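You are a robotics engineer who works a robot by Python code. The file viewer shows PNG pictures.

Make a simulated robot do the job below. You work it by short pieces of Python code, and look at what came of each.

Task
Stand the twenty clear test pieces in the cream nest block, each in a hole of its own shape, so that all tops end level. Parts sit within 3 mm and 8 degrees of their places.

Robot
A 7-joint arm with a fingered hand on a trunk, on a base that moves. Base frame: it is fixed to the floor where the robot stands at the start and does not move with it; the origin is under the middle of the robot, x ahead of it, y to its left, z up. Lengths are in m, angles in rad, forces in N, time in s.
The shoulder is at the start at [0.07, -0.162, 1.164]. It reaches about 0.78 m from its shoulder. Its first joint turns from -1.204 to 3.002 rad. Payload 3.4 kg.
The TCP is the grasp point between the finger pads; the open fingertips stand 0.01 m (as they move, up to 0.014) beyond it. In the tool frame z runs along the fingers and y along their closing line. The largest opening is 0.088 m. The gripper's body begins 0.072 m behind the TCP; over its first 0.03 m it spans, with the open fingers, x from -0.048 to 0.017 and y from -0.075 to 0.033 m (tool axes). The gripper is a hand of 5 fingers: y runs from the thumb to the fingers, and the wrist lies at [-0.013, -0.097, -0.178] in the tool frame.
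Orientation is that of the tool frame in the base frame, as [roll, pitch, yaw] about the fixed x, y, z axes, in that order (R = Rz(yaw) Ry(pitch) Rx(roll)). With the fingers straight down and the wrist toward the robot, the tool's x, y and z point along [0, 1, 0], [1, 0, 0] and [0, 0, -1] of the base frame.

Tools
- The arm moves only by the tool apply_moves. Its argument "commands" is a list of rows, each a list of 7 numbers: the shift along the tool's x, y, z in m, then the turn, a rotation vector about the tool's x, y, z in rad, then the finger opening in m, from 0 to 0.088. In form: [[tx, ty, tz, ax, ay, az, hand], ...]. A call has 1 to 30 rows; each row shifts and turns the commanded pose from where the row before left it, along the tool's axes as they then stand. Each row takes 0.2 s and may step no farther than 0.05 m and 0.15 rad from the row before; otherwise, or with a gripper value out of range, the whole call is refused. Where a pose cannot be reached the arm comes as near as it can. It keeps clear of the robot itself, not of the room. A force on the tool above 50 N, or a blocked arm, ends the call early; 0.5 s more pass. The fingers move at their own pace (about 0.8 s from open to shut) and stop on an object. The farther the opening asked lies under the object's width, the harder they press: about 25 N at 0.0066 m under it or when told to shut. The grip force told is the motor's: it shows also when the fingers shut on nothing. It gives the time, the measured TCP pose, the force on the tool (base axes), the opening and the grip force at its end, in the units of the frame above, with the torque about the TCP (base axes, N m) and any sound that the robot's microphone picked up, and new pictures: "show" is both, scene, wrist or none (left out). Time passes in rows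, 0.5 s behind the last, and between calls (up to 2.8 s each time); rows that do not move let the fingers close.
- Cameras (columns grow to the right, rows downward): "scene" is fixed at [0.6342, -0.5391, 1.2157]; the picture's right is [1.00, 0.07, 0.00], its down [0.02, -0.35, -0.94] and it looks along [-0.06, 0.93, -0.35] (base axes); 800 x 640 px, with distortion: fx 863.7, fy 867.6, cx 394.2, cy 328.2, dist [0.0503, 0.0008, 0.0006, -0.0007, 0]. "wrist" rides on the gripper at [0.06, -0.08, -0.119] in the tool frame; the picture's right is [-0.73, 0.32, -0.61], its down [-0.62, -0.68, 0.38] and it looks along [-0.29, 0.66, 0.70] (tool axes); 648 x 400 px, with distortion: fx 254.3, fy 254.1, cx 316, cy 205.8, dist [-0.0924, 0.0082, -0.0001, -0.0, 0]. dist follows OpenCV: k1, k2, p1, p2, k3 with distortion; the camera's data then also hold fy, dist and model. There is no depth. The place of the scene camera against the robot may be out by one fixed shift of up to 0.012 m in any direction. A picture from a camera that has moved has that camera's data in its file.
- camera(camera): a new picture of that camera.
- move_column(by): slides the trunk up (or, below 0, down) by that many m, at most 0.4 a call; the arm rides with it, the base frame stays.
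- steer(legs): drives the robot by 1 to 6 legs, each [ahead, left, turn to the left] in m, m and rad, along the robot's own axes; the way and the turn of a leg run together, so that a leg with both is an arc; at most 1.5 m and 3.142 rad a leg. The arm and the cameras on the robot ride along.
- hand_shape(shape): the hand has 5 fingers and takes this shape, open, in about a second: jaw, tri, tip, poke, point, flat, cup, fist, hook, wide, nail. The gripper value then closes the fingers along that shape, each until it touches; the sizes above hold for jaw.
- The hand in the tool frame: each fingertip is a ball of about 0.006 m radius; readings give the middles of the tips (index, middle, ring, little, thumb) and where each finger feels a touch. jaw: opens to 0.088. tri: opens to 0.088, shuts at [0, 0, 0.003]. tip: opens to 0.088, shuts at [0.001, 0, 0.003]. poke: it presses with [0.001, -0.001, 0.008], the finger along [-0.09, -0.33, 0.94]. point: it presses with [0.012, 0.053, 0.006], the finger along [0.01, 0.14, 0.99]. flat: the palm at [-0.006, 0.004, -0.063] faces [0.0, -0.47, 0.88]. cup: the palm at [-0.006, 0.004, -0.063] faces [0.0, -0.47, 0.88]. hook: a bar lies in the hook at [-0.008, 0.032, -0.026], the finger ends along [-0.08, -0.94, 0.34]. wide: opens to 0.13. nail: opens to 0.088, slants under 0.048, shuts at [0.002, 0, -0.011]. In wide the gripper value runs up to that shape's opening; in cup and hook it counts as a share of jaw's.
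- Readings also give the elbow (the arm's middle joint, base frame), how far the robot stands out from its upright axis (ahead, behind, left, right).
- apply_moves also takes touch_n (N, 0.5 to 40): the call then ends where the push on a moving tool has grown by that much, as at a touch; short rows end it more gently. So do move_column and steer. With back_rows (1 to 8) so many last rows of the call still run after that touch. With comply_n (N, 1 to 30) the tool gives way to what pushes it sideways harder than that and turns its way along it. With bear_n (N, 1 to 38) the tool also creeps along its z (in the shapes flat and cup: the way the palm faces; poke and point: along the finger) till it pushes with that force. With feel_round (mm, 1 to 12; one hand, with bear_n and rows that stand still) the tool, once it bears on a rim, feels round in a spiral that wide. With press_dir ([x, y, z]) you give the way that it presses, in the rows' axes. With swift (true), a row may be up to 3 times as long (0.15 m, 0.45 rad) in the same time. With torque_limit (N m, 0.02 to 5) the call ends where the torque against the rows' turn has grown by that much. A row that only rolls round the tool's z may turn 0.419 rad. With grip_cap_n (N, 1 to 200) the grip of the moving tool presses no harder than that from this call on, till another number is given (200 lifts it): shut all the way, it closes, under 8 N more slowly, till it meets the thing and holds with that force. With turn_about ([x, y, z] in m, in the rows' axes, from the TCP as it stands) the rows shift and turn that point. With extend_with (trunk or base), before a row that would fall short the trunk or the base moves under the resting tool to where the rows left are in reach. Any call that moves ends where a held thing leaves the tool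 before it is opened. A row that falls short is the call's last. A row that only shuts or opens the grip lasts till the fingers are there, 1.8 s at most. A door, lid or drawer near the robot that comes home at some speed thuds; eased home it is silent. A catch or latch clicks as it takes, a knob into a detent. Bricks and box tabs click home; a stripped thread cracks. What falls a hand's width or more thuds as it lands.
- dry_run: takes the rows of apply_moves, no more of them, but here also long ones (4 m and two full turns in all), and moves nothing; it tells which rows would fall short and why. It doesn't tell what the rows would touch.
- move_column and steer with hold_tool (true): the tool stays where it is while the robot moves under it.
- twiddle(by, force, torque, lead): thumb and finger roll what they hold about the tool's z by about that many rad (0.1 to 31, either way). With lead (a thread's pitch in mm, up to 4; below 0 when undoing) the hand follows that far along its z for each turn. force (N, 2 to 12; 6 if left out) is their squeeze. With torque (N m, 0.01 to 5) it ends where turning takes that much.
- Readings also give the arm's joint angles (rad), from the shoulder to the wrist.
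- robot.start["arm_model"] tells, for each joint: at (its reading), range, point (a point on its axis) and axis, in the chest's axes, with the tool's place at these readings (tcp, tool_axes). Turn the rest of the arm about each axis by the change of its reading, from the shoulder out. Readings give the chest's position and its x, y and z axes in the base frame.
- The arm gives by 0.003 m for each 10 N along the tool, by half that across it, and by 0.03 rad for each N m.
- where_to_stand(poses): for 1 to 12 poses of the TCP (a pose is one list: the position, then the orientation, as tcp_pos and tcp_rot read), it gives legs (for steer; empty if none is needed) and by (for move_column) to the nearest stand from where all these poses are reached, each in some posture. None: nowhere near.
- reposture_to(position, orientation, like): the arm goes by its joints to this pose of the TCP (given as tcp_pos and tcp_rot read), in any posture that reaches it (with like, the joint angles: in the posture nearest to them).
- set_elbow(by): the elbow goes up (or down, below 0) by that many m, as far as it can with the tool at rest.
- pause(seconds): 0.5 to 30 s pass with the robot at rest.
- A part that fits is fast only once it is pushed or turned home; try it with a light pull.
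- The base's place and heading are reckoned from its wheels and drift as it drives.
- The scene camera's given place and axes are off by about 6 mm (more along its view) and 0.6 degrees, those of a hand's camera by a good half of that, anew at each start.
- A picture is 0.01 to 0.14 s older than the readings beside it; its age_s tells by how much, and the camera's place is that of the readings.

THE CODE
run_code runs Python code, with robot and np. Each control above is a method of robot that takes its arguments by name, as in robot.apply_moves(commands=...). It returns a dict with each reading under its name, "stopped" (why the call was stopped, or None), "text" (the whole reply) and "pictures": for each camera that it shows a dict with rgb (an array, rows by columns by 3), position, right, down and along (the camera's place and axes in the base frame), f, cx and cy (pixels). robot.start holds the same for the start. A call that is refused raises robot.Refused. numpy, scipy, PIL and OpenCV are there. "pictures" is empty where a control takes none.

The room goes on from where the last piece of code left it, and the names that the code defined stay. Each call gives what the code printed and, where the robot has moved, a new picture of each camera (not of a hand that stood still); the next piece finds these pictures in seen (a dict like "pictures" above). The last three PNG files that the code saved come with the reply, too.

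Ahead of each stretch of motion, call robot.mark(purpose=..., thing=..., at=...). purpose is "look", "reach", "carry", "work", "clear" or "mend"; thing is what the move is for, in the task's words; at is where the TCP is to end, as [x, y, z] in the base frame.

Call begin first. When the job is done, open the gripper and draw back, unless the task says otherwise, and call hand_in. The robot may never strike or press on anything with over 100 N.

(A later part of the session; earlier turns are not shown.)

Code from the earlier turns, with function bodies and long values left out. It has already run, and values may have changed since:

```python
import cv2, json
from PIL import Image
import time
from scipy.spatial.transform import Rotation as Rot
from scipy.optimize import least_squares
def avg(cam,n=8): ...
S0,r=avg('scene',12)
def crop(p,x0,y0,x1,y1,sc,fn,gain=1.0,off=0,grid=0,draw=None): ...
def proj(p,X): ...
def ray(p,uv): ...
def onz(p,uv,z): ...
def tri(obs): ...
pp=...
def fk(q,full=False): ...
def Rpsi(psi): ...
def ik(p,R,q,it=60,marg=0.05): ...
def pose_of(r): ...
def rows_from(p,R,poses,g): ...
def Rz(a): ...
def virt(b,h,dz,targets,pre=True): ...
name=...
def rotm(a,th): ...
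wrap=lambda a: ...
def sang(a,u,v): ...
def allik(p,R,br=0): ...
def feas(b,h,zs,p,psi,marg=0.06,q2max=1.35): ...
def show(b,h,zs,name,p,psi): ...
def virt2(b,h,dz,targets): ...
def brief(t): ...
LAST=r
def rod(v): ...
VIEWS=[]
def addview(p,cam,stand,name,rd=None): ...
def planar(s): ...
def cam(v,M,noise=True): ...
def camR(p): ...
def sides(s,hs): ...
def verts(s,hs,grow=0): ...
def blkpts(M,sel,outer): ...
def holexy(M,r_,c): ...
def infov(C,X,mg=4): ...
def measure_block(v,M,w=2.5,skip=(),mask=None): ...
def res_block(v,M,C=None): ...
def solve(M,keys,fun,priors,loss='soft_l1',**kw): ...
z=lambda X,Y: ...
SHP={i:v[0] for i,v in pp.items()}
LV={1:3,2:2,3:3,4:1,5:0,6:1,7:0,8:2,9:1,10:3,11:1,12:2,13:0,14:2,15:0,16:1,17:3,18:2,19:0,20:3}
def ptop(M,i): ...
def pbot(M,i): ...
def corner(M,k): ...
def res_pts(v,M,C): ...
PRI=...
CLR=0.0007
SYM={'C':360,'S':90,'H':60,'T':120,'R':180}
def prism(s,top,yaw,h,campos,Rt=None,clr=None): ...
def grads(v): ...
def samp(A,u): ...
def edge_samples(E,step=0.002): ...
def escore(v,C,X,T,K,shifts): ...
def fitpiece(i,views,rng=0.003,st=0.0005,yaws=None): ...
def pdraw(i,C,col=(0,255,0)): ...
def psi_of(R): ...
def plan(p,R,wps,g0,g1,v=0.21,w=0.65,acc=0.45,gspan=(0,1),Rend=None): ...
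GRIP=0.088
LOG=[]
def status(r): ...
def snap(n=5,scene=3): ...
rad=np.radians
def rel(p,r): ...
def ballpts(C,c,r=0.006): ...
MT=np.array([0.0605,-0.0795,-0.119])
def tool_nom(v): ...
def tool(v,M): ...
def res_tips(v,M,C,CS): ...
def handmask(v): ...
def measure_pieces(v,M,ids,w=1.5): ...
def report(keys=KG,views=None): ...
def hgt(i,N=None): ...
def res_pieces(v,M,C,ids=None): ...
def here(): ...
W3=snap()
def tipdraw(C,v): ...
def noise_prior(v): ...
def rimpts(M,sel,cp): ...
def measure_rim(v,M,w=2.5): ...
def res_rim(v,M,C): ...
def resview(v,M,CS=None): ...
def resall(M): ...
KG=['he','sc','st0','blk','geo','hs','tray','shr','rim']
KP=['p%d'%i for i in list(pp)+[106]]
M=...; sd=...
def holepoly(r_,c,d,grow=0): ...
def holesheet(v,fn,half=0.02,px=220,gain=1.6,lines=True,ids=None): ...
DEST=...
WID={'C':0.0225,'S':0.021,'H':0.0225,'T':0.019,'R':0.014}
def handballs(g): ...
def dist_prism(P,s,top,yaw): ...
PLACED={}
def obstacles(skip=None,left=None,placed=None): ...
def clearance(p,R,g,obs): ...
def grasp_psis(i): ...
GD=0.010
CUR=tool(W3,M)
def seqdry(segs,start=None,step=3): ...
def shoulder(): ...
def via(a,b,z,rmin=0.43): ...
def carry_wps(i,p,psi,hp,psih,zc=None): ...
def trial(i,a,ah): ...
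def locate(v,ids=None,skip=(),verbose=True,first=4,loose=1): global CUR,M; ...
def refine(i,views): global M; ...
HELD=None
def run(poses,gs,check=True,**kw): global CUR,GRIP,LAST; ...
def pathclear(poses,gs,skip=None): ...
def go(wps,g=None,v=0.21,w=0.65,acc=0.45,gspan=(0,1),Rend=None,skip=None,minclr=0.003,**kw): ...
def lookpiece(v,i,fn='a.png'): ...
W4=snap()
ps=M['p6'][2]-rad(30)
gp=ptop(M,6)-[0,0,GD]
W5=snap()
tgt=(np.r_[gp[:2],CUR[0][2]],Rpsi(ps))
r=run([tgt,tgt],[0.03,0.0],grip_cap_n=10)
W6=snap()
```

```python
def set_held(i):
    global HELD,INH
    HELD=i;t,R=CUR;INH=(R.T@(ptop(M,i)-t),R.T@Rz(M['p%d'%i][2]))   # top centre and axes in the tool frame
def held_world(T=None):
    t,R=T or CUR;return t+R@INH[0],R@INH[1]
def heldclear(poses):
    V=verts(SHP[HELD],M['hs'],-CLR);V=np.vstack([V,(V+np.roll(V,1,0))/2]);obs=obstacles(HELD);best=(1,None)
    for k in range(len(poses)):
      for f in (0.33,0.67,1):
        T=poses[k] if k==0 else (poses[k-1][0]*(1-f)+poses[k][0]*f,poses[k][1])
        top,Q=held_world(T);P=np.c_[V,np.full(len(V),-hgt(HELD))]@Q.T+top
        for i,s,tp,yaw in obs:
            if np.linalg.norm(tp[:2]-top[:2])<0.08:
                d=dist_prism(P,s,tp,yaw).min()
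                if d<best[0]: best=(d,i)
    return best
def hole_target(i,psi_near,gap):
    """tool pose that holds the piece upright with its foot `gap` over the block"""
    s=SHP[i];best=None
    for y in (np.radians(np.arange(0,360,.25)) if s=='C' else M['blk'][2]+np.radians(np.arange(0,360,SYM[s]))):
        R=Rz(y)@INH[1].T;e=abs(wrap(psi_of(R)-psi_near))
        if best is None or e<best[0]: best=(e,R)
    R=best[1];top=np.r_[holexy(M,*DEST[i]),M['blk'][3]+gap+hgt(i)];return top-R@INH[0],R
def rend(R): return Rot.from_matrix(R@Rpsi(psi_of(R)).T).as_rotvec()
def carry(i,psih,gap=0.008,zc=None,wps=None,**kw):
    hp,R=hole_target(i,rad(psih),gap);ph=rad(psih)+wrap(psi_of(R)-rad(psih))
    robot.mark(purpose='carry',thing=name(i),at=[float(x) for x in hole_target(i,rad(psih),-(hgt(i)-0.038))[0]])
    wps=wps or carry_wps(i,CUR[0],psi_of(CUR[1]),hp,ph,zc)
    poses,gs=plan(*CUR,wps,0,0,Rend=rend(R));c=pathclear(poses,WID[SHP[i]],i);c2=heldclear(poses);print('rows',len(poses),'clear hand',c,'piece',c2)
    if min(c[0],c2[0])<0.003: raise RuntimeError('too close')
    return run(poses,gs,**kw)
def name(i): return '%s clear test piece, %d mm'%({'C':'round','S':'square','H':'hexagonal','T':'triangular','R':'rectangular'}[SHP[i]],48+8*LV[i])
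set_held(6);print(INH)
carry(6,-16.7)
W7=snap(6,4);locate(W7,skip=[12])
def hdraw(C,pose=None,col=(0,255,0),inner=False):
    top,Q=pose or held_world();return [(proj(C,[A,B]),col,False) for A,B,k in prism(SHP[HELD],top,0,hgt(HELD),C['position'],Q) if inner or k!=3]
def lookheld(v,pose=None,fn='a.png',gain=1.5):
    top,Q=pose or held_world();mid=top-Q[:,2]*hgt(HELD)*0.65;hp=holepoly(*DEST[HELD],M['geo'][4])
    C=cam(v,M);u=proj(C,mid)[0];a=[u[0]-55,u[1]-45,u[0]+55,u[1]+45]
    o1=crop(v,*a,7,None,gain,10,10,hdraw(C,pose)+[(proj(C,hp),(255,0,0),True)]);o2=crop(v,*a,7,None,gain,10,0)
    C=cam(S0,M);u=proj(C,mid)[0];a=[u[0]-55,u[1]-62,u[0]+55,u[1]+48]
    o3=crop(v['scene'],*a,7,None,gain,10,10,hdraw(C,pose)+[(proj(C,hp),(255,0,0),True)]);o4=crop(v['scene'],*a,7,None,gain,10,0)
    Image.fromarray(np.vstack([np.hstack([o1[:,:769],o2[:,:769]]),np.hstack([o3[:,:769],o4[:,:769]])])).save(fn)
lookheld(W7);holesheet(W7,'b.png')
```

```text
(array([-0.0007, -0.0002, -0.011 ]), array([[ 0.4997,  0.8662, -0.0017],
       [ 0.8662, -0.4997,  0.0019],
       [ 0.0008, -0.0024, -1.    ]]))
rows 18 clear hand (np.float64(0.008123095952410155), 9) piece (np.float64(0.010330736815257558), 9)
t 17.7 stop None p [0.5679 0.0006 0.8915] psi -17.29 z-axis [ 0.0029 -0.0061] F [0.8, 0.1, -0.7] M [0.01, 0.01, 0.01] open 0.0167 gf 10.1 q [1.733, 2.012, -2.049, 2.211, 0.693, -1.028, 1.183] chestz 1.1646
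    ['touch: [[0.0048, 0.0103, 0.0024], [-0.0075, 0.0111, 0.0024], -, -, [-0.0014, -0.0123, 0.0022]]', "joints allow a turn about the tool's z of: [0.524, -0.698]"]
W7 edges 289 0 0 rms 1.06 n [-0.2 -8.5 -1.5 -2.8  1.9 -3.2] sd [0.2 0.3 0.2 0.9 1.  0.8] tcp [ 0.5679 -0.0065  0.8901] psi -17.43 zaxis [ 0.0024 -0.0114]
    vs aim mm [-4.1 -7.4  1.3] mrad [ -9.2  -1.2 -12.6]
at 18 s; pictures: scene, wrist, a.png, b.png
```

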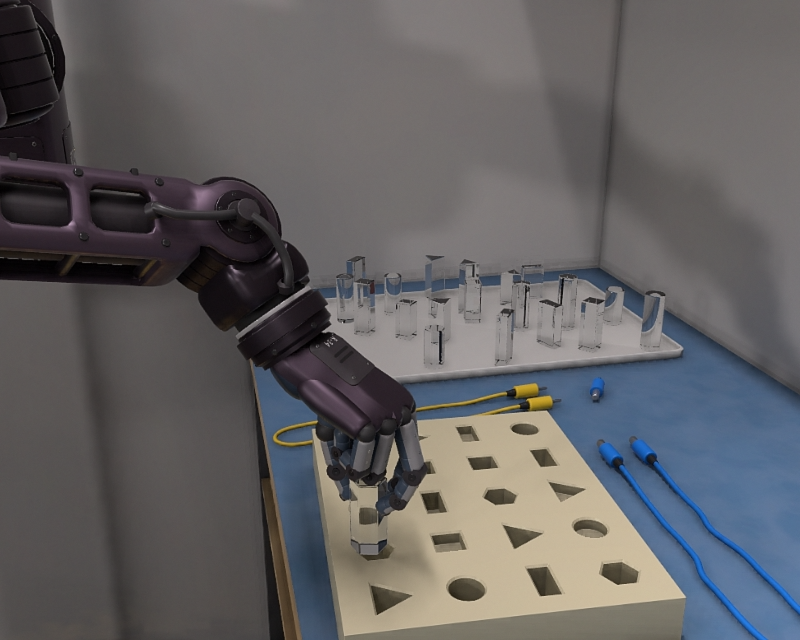

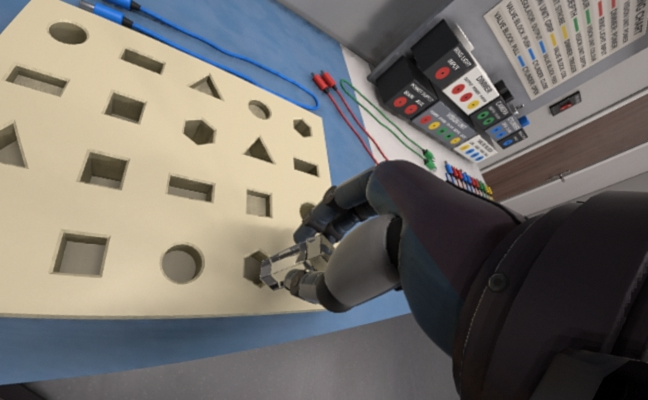

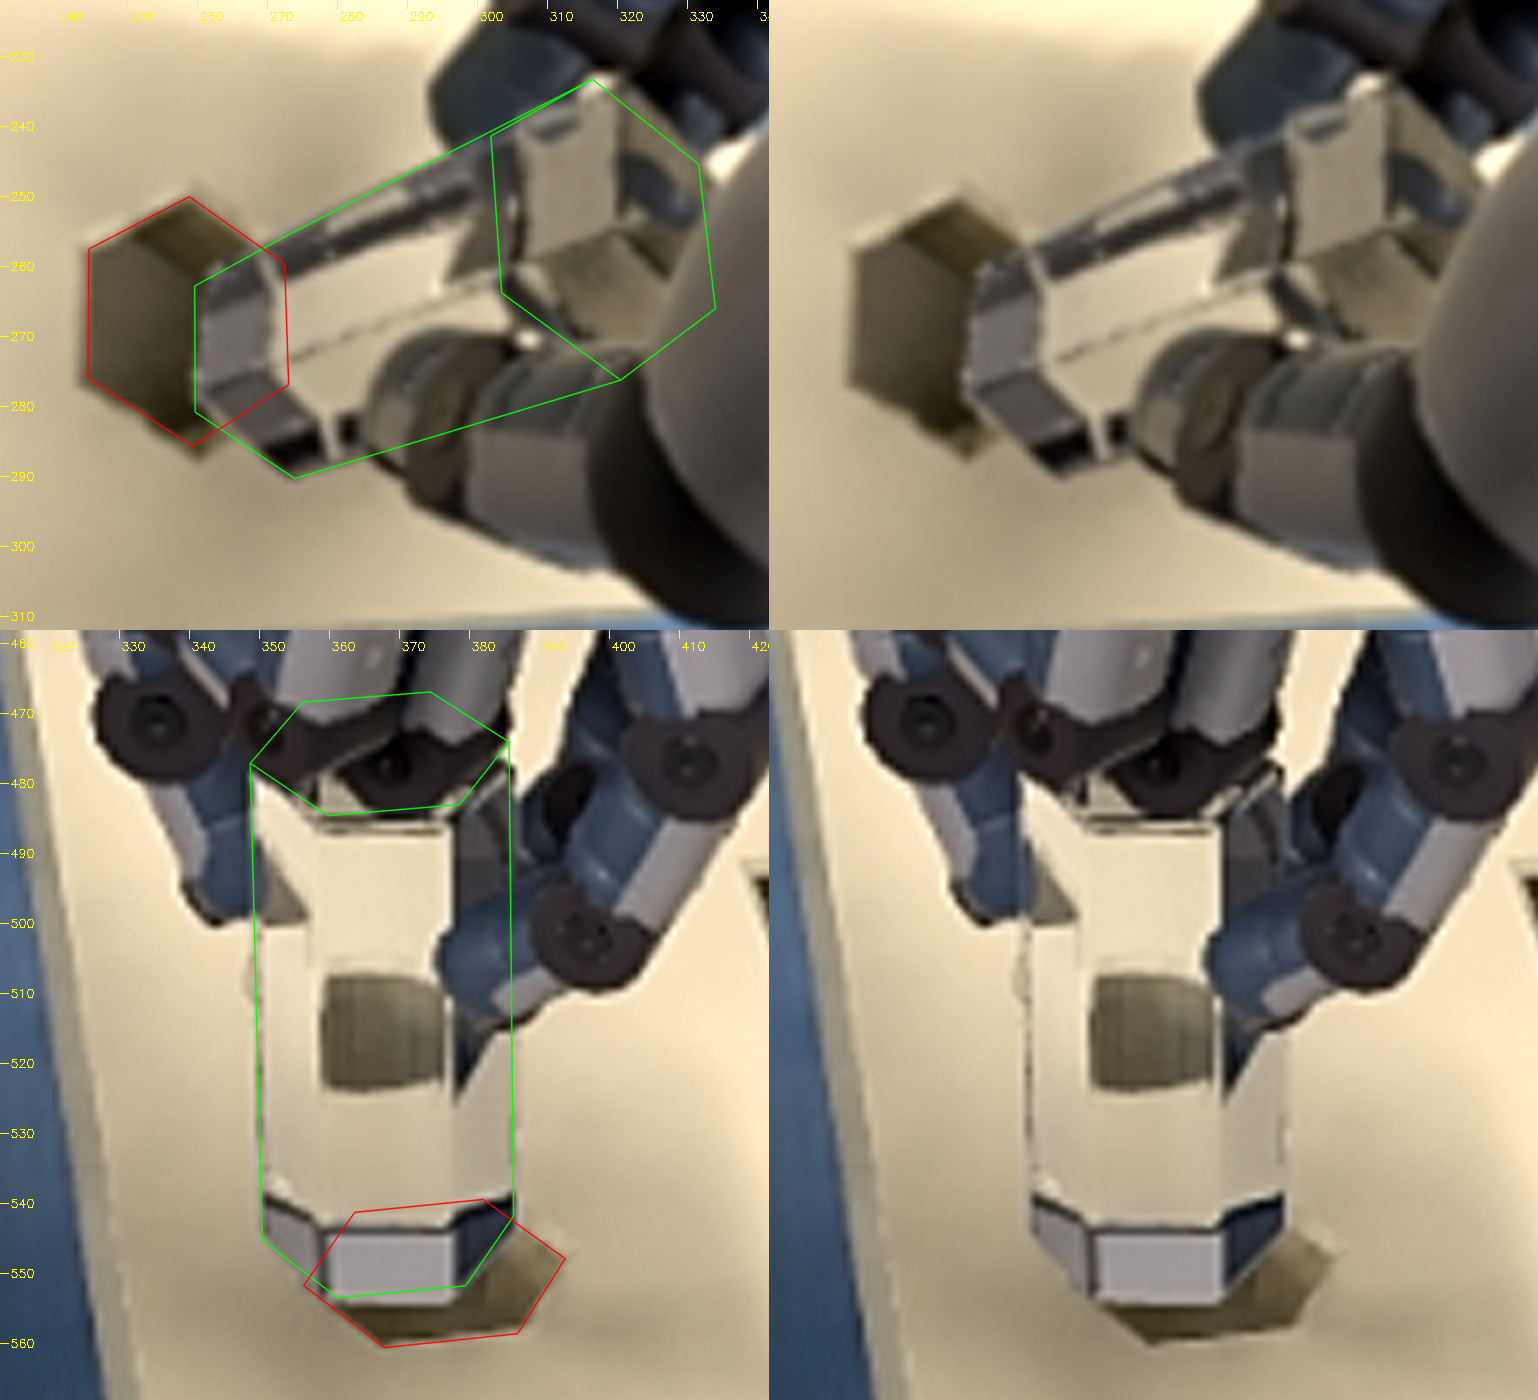

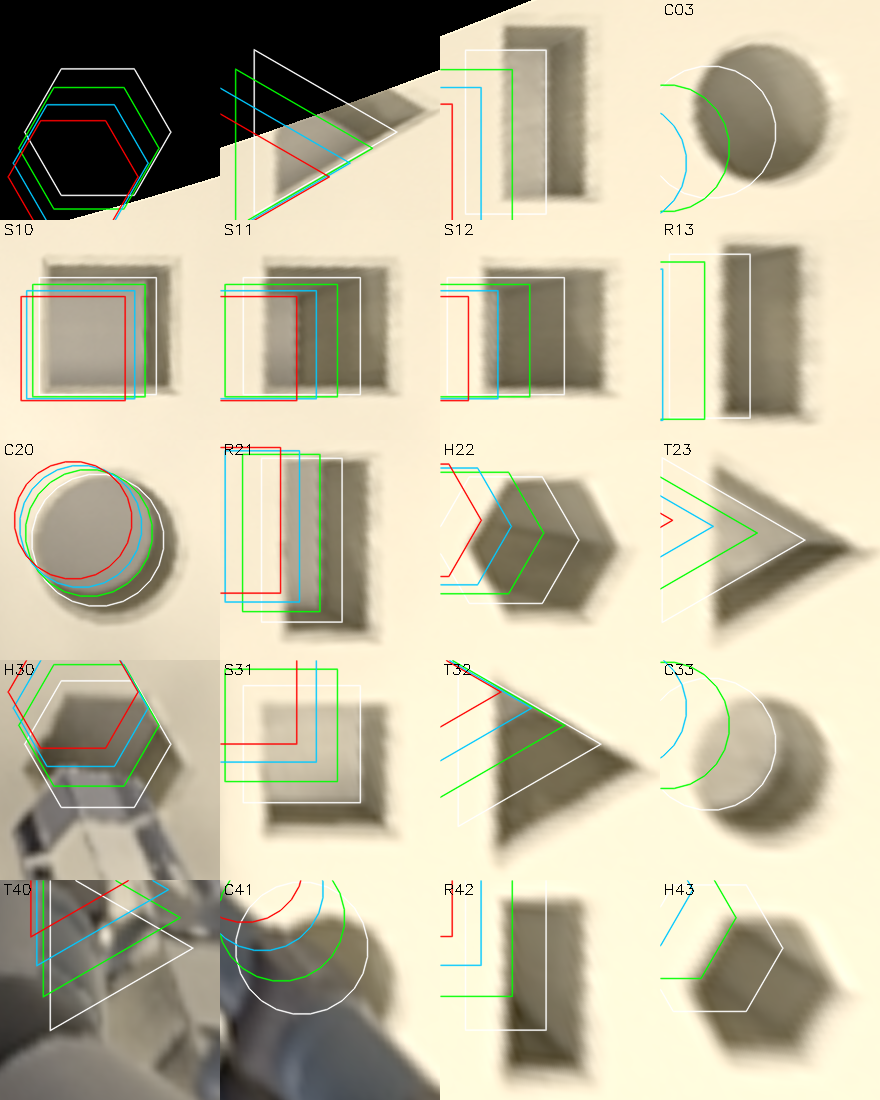

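```python
W7['mask']=W7['mask'].copy();cv2.fillPoly(W7['mask'].view(np.uint8),[np.array([(255,255),(320,225),(330,290),(265,298)])],1)
def bundle(views,keys=KG,pieces=True,its=2):
    global M,sd
    for it in range(its):
        for v in views:
            if 'be' in v: measure_block(v,M,2,skip=v.get('skip',()),mask=v.get('mask'))
            if 're' in v: measure_rim(v,M,2)
            if v.get('pe'): measure_pieces(v,M,list(v['pe']))
        def f(N):
            CS=cam(S0,N);return np.concatenate([resview(v,N,CS) for v in views])
        M,sd,o=solve(M,keys+(KP if pieces else [])+['n_'+v['name'] for v in views if v['cam']=='wrist'],f,PRI,loss='cauchy')
    for k in keys: print(k,M[k],sd[k])
    for v in views: print(v['name'],'rms %.2f'%np.sqrt(np.mean(resview(v,M)**2)),np.round((M['n_'+v['name']]-PRI['n_'+v['name']][0])*1e3,1) if v['cam']=='wrist' else '')
t=time.time();bundle(VIEWS);print(time.time()-t)
CUR=tool(W7,M);print(CUR[0],holexy(M,3,0))
```

```text
code24:16: RuntimeWarning: invalid value encountered in cast
  if 'mask' in v: ok&=~v['mask'][np.clip(u[:,1].astype(int),0,399),np.clip(u[:,0].astype(int),0,647)]
he [ 0.0041 -0.0032 -0.0069  0.0006  0.0058 -0.0053] [0.0003 0.0003 0.0004 0.0014 0.0011 0.0015]
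sc [-0.0057 -0.0036  0.0046 -0.0009  0.0068 -0.0026] [0.0021 0.0007 0.0012 0.0004 0.0028 0.0011]
st0 [-0.0016 -0.0071 -0.0016] [0.0014 0.0014 0.0026]
blk [0.6398 0.0767 0.2321 0.8368] [0.0008 0.0006 0.0019 0.0005]
geo [0.1169 0.1452 0.0559 0.0559 0.0014] [0.0001 0.0001 0.     0.     0.0001]
hs [0.0126 0.0112 0.0122 0.0091 0.0077 0.0157] [0.     0.     0.     0.     0.     0.0001]
tray [0.8007 0.0478 0.0081] [0.0005 0.0001 0.    ]
shr [0.0069] [0.0017]
rim [0.6605 0.5695 0.2907 0.2209 0.1499 0.806  0.0029] [0.0006 0.0005 0.002  0.0007 0.0006 0.0007 0.0008]
S0 rms 0.71 
W0 rms 0.53 [ 0.  -0.1  2.4 -2.1 -1.1 -0.5]
W1 rms 0.74 [-0.6  0.7  2.   1.1 -0.7 -1.4]
W2 rms 0.74 [-0.4  0.   0.1  2.7  0.6  0.4]
W3 rms 0.78 [-0.8  1.1 -1.  -1.2 -0.4 -0.4]
W4 rms 0.72 [ 0.7  1.3 -0.5  2.8  0.8  1.1]
W5 rms 0.69 [ 0.3  0.9 -1.5  1.4 -0.2  1.6]
W6 rms 0.70 [ 1.2  1.6 -1.2  1.  -0.6  1.7]
W7 rms 0.68 [-0.3 -5.7 -0.4 -1.2  1.  -1.3]
82.12600255012512
[ 0.5677 -0.0044  0.8912] [0.571  0.0031]
at 18 s; pictures: none, as the robot has not moved
```

```python
THUMB=np.zeros((400,648),np.uint8);cv2.fillPoly(THUMB,[np.array([(648,150),(385,205),(345,228),(326,262),(314,280),(312,330),(648,400)])],1)
def occl(C,X,T,g,wrist):
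    B=handballs(g);P=B[:,:3]@T[1].T+T[0];d=X-C['position'];L=np.linalg.norm(d,axis=1);d=d/L[:,None]
    q=P-C['position'];t=d@q.T;dd=np.sqrt(np.maximum((q*q).sum(1)[None]-t*t,0))
    o=((dd<B[:,3]+0.0008)&(t<L[:,None]+0.002)).any(1)
    if wrist:
        u=proj(C,X);o|=THUMB[np.clip(u[:,1].astype(int),0,399),np.clip(u[:,0].astype(int),0,647)]>0
    return o
def held_pose(x,T):
    top,Q=held_world(T);c=top-Q[:,2]*0.013;D=rod(x[3:]);return c+D@(top-c)+x[:3],D@Q
def fit_held(v,use_scene=True,ws=(3.5,2.5,1.5,1.5),sig=(0.0015,0.03,0.06),x0=None):
    global INH
    T=tool(v,M);x=np.zeros(6) if x0 is None else x0.copy();h=hgt(HELD);s=SHP[HELD];vs=[(v,cam(v,M),True)]+([(v['scene'],cam(S0,M),False)] if use_scene else [])
    for w in ws:
        top,Q=held_pose(x,T);obs=[]
        for vv,C,wr in vs:
            X,Tn,K=edge_samples(prism(s,top,0,h,C['position'],Q),0.0015);gx,gy=grads(vv)
            ok=infov(C,X,4)&~occl(C,X,T,WID[s]-0.005,wr);u=proj(C,X);t=proj(C,X+1e-3*Tn)-u;nn=np.c_[-t[:,1],t[:,0]]/np.linalg.norm(t,axis=1)[:,None];tt=np.c_[nn[:,1],-nn[:,0]]
            ts=np.arange(-w,w+.01,.125);g=0
            for o_ in (-1,0,1):
                U=((u+o_*tt)[:,None]+ts[None,:,None]*nn[:,None]).astype(np.float32)
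                g=g+cv2.remap(gx,U[...,0],U[...,1],cv2.INTER_CUBIC)*nn[:,None,0:1]+cv2.remap(gy,U[...,0],U[...,1],cv2.INTER_CUBIC)*nn[:,None,1:2]
            g=np.sqrt((g*g).mean(-1))/3;k=(g*np.exp(-0.5*(ts/w)**2)).argmax(1);ok&=(k>0)&(k<len(ts)-1)&(g.max(1)>0.008)
            wt=np.array([0.8,1,1.3,0.7])[K]*np.minimum(1,g.max(1)/0.03)**0.5
            obs.append((C,((X-top)@Q)[ok],(u+ts[k][:,None]*nn)[ok],nn[ok],wt[ok]))
        def f(y,raw=False):
            top,Q=held_pose(y,T);r=np.concatenate([((proj(C,L@Q.T+top)-u)*nn).sum(1) for C,L,u,nn,wt in obs]);wt=np.concatenate([o[4] for o in obs])
            if raw: return r
            r=r/(0.3*w+0.1);r=np.sign(r)*np.sqrt(np.log1p(r*r))*wt
            return np.r_[r,y/np.array([sig[0]]*3+[sig[1]]*2+[sig[2] if s!='C' else 1e-3])]
        o=least_squares(lambda y:f(x+y*1e-3),np.zeros(6),method='lm');x=x+o.x*1e-3
    top,Q=held_pose(x,T);sdv=np.sqrt(np.diag(np.linalg.inv(o.jac.T@o.jac)));r=f(x,True)
    print('held: shift mm',np.round(x[:3]*1e3,1),'turn deg',np.round(np.degrees(x[3:]),1),'sd',np.round(sdv[:3],1),np.round(sdv[3:]*0.0573,1),'n',[len(o_[1]) for o_ in obs],'med res %.2f'%np.median(np.abs(r)))
    return top,Q
def commit(pose,v):
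    global INH
    t,R=tool(v,M);INH=(R.T@(pose[0]-t),R.T@pose[1]);top,Q=pose;foot=top-Q[:,2]*hgt(HELD)
    yaw=np.degrees(np.arctan2(Q[1,0],Q[0,0])-M['blk'][2]);sy=SYM[SHP[HELD]]
    print('in hand',np.round(INH[0]*1e3,1),'tilt in hand deg',np.round(np.degrees(INH[1][:2,2]),1),'| foot - hole mm',np.round((foot-np.r_[holexy(M,*DEST[HELD]),M['blk'][3]])*1e3,1),'tilt deg',np.round(np.degrees(Q[:2,2]),1),'yaw err %.1f'%((yaw+sy/2)%sy-sy/2))
pose=fit_held(W7);lookheld(W7,pose);commit(pose,W7)
```

```text
held: shift mm [ 0.5 -1.3 -0.4] turn deg [ 1.4  0.8 -7.8] sd [0.1 0.1 0.1] [0.2 0.1 0.4] n [104, 128] med res 0.32
in hand [ -2.    0.9 -10.6] tilt in hand deg [-1.2  1.2] | foot - hole mm [-3.6 -8.5  9.1] tilt deg [ 0.6 -1. ] yaw err -8.5
at 18 s; pictures: a.png
```

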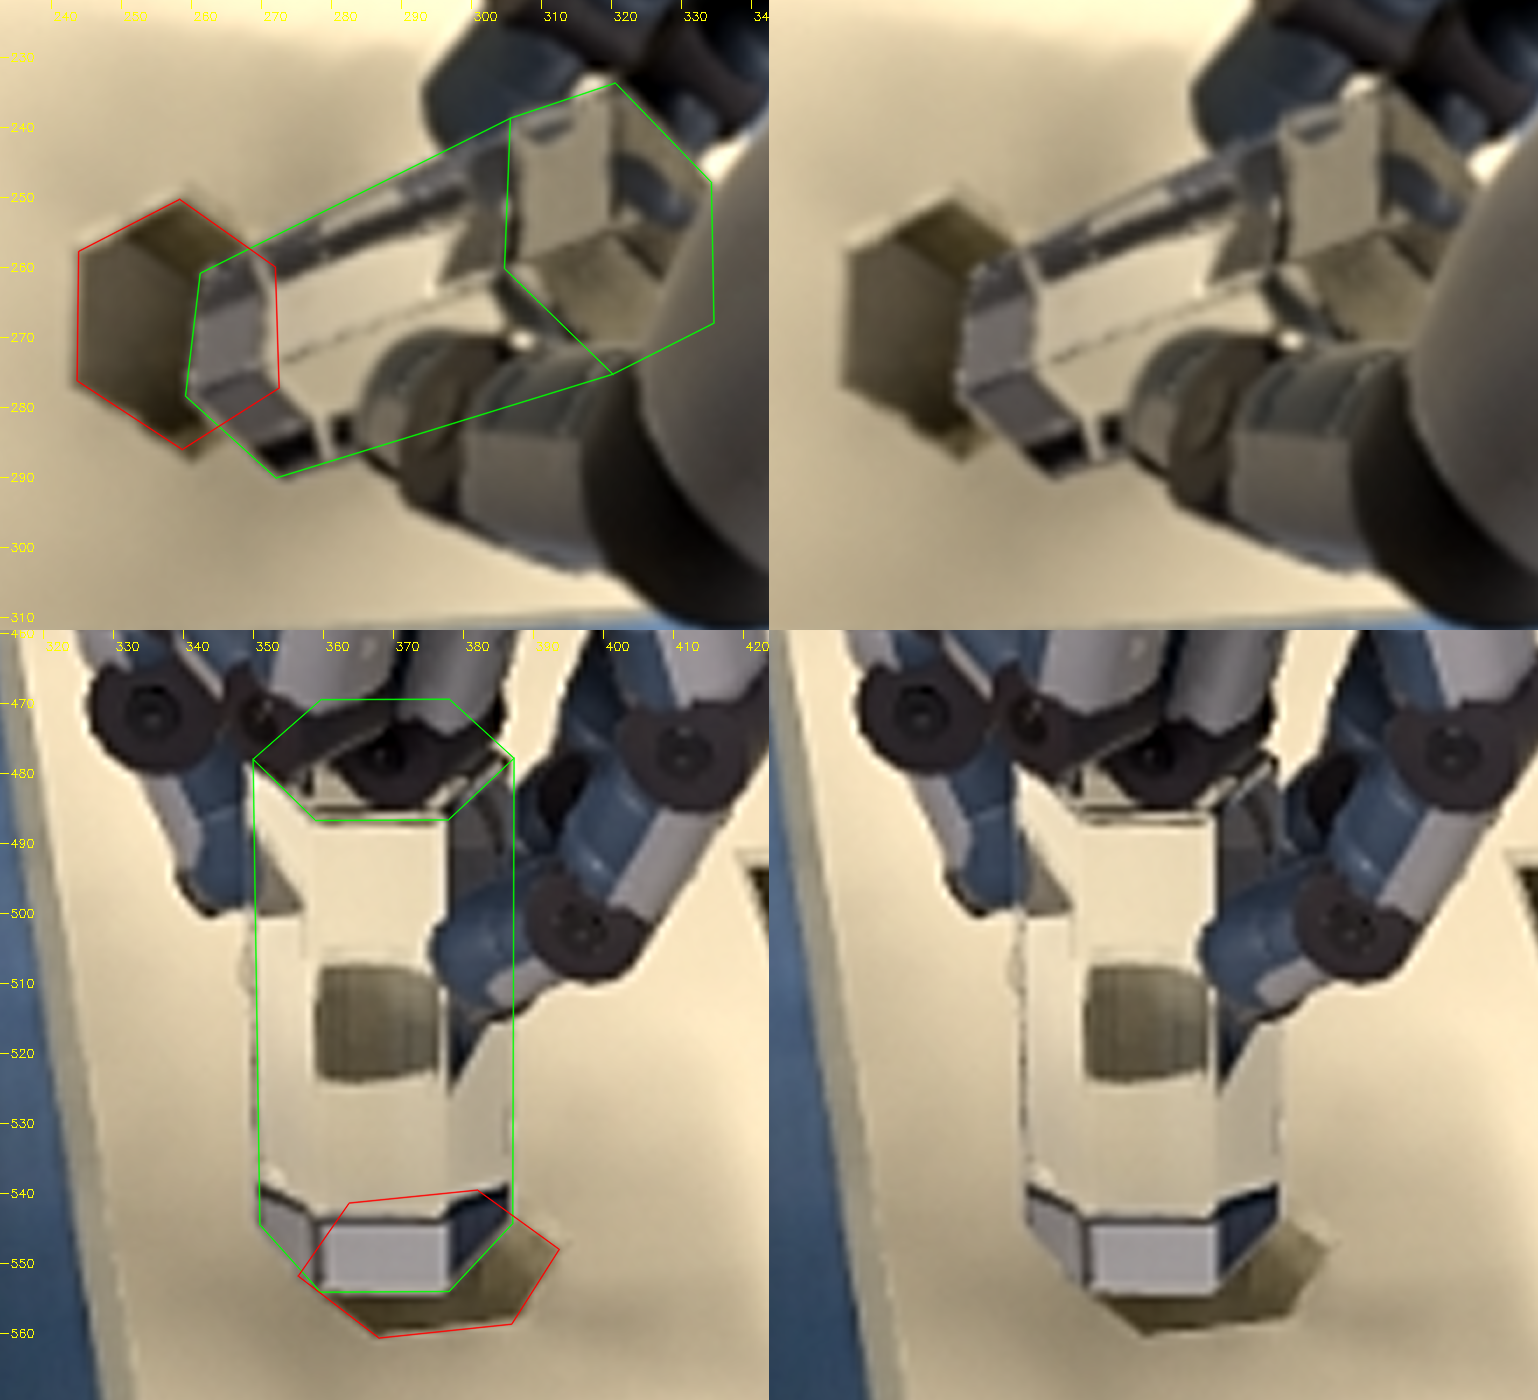

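```python
def noise_prior(v):
    t,R=pose_of(v['rd']);tn,Rn=tool_nom(v);dr=Rot.from_matrix(R@Rn.T).as_rotvec()/2
    return (np.r_[(t+R@MT-v['p0'])/2,dr],np.array([.003]*3+[.004]*3))
def lin(T1,nrows,g=0.0,T0=None):
    p,R=T0 or CUR;rv=Rot.from_matrix(T1[1]@R.T).as_rotvec();fs=np.arange(1,nrows+1)/nrows;fs=fs*fs*(3-2*fs)*0.5+fs*0.5
    return [(p+(T1[0]-p)*f,rod(rv*f)@R) for f in fs]
def heldmask(v):
    m_=handmask(v).astype(np.uint8);C=cam(v,M);top,Q=held_world(tool(v,M));V=verts(SHP[HELD],M['hs'],0.002)
    P=np.vstack([np.c_[V,np.full(len(V),z_)] for z_ in (0,-hgt(HELD)-0.002)])@Q.T+top
    cv2.fillConvexPoly(m_,cv2.convexHull(proj(C,P).astype(np.int32)),1);return m_.astype(bool)
def placedmask(v,m_):
    m_=m_.astype(np.uint8);C=cam(v,M)
    for i in PLACED:
        P=np.vstack([holepoly(*DEST[i],d,0.002) for d in (0,-0.04)])
        if infov(C,P,-150).all(): cv2.fillConvexPoly(m_,cv2.convexHull(proj(C,P).astype(np.int32)),1)
    return m_.astype(bool)
def locate(v,ids=None,verbose=True,ws=(5,3,2,1.5),init=None):
    global M,CUR
    k='n_'+v['name'];PRI[k]=noise_prior(v);M[k]=PRI[k][0].copy() if init is None else np.array(init,float)
    v['ids']=[i for i in pp if i not in PLACED and i!=HELD] if ids is None else ids
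    v['skip']=[DEST[i][0]*4+DEST[i][1] for i in PLACED]
    for w in ws:
        v['mask']=placedmask(v,heldmask(v) if HELD else handmask(v))
        a=measure_block(v,M,max(w,2),skip=v['skip'],mask=v['mask']);b=measure_rim(v,M,max(w,2));c=measure_pieces(v,M,v['ids'],min(w,3.5))
        M,s_,o=solve(M,[k],lambda N:resview(v,N),PRI,loss='cauchy' if w<3 else 'soft_l1')
    CUR=tool(v,M)
    if verbose:
        print(v['name'],'edges',a,b,c,'med %.2f'%np.median(np.abs(resview(v,M))),'n',np.round(M[k]*1e3,1),'sd',np.round(s_[k][:3]*1e3,1),'tcp',CUR[0],'psi %.2f'%np.degrees(psi_of(CUR[1])),end='')
        q=LOG[-1][1][-1];print('  vs aim mm',np.round((CUR[0]-q[0])*1e3,1),'mrad',np.round(Rot.from_matrix(CUR[1]@q[1].T).as_rotvec()*1e3,1))
run(lin(hole_target(6,psi_of(CUR[1]),0.003),3),0.0)
W8=snap(6,4);locate(W8,init=M['n_W7']);pose=fit_held(W8);lookheld(W8,pose);commit(pose,W8)
```

```text
t 18.5 stop None p [0.5704 0.0099 0.8863] psi -8.67 z-axis [ 0.0239 -0.0198] F [0.3, -0.3, -0.3] M [0.01, -0.03, -0.02] open 0.0167 gf 10.0 q [1.7, 2.007, -2.059, 2.199, 0.686, -0.908, 1.077] chestz 1.1646
    ['touch: [[0.0046, 0.0102, 0.0031], [-0.0064, 0.0114, 0.0028], -, -, [-0.0017, -0.0125, 0.0022]]', "joints allow a turn about the tool's z of: [0.524, -0.524]"]
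W8 edges 329 0 0 med 0.27 n [-1.1 -5.9  0.3 -1.3  2.   0. ] sd [0.1 0.2 0.2] tcp [0.5709 0.0054 0.8852] psi -8.81  vs aim mm [0.4 0.5 0.2] mrad [ 3.2 -4.3  0.5]
held: shift mm [-0.1 -0.1  0.1] turn deg [-0.4  0.6 -1.2] sd [0.1 0.1 0.1] [0.1 0.1 0.3] n [104, 143] med res 0.26
in hand [ -2.    0.9 -10.7] tilt in hand deg [-0.8  1.7] | foot - hole mm [-0.   0.3  3.3] tilt deg [0.3 0.2] yaw err -1.1
at 19 s; pictures: scene, wrist, a.png
```

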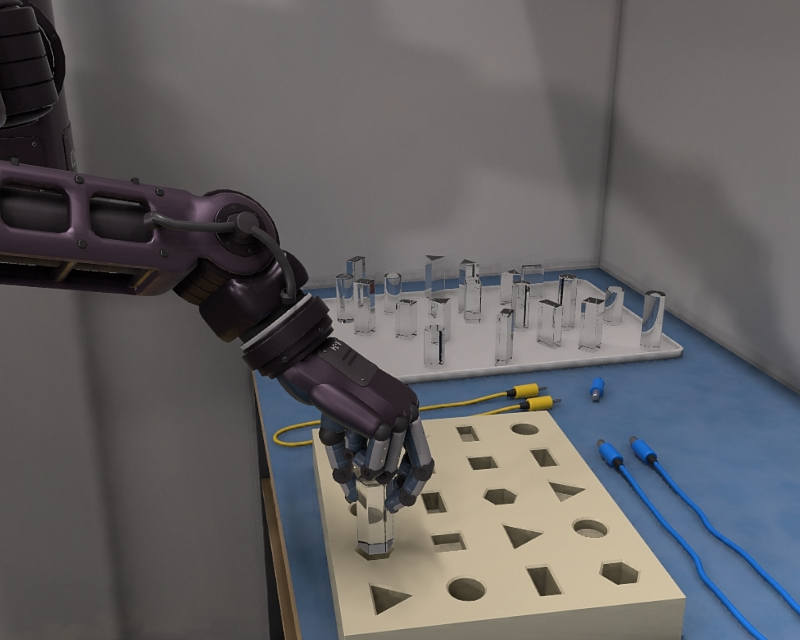

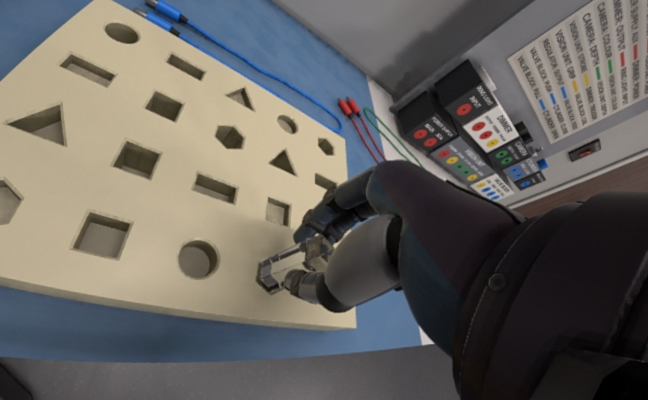

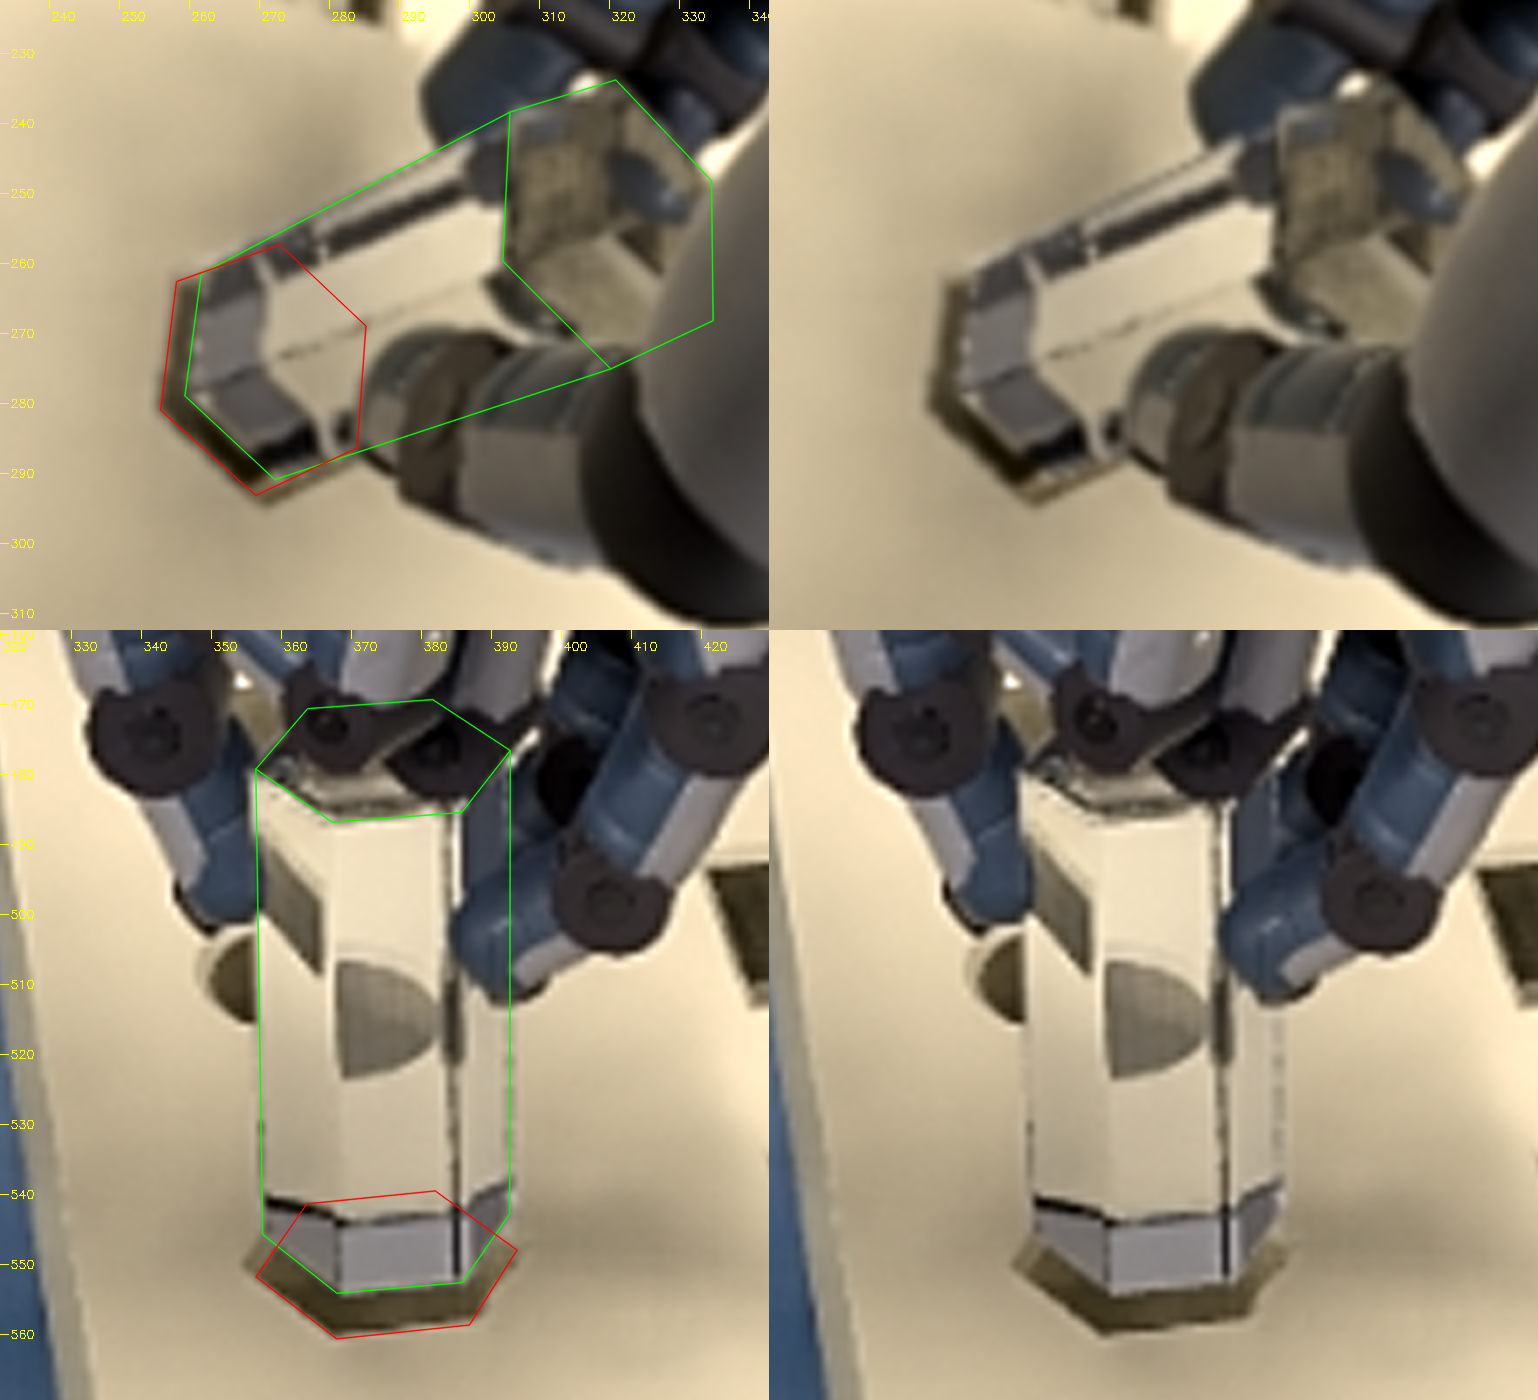

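```python
def depth(i): return 0.0098+0.008*LV[i]
def insert(i,over=0.002,touch=3.5,pre=True):
    ps=psi_of(CUR[1]);A=hole_target(i,ps,0.0015);B=hole_target(i,ps,-depth(i)-over)
    err=np.linalg.norm((A[0]-CUR[0])[:2]);ang=np.linalg.norm(Rot.from_matrix(A[1]@CUR[1].T).as_rotvec())
    n1=max(1,int(np.ceil(max(np.linalg.norm(A[0]-CUR[0])/0.0048,ang/0.06))))
    poses=lin(A,n1);N=int(np.ceil((A[0][2]-B[0][2])/0.0048));poses+=[(A[0]+(B[0]-A[0])*f,A[1]) for f in np.arange(1,N+1)/N]
    return run(poses,0.0,touch_n=touch)
insert(6)
W9=snap(5,4);locate(W9,init=M['n_W8']);lookheld(W9);commit(held_world(),W9)
```

```text
t 20.6 stop stopped in row 6: the force on the tool changed by as much as was asked; the commanded pose now lies on the row's line, as far along as the tool got p [0.5698 0.0099 0.8648] psi -7.37 z-axis [ 0.0234 -0.0111] F [-0.3, 0.3, 0.7] M [0.02, -0.01, 0.0] open 0.0167 gf 10.2 q [1.703, 1.993, -2.129, 2.166, 0.635, -0.84, 1.098] chestz 1.1626
    ['touch: [[0.0052, 0.0092, 0.0034], [-0.007, 0.0094, 0.0022], -, -, [-0.0008, -0.0117, 0.0026]]', "joints allow a turn about the tool's z of: [0.698, -0.524]", "stopped in row 6: the force on the tool changed by as much as was asked; the commanded pose now lies on the row's line, as far along as the tool got"]
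W9 edges 313 0 0 med 0.31 n [-0.6 -5.4 -0.2  1.7  2.2 -1.4] sd [0.1 0.1 0.2] tcp [0.5707 0.0055 0.864 ] psi -7.42  vs aim mm [0.1 0.5 1.9] mrad [1.7 5.4 4.8]
in hand [ -2.    0.9 -10.7] tilt in hand deg [-0.8  1.7] | foot - hole mm [ -0.2   0.6 -17.9] tilt deg [ 0.3 -0.1] yaw err 0.3
at 21 s; pictures: scene, wrist, a.png
```

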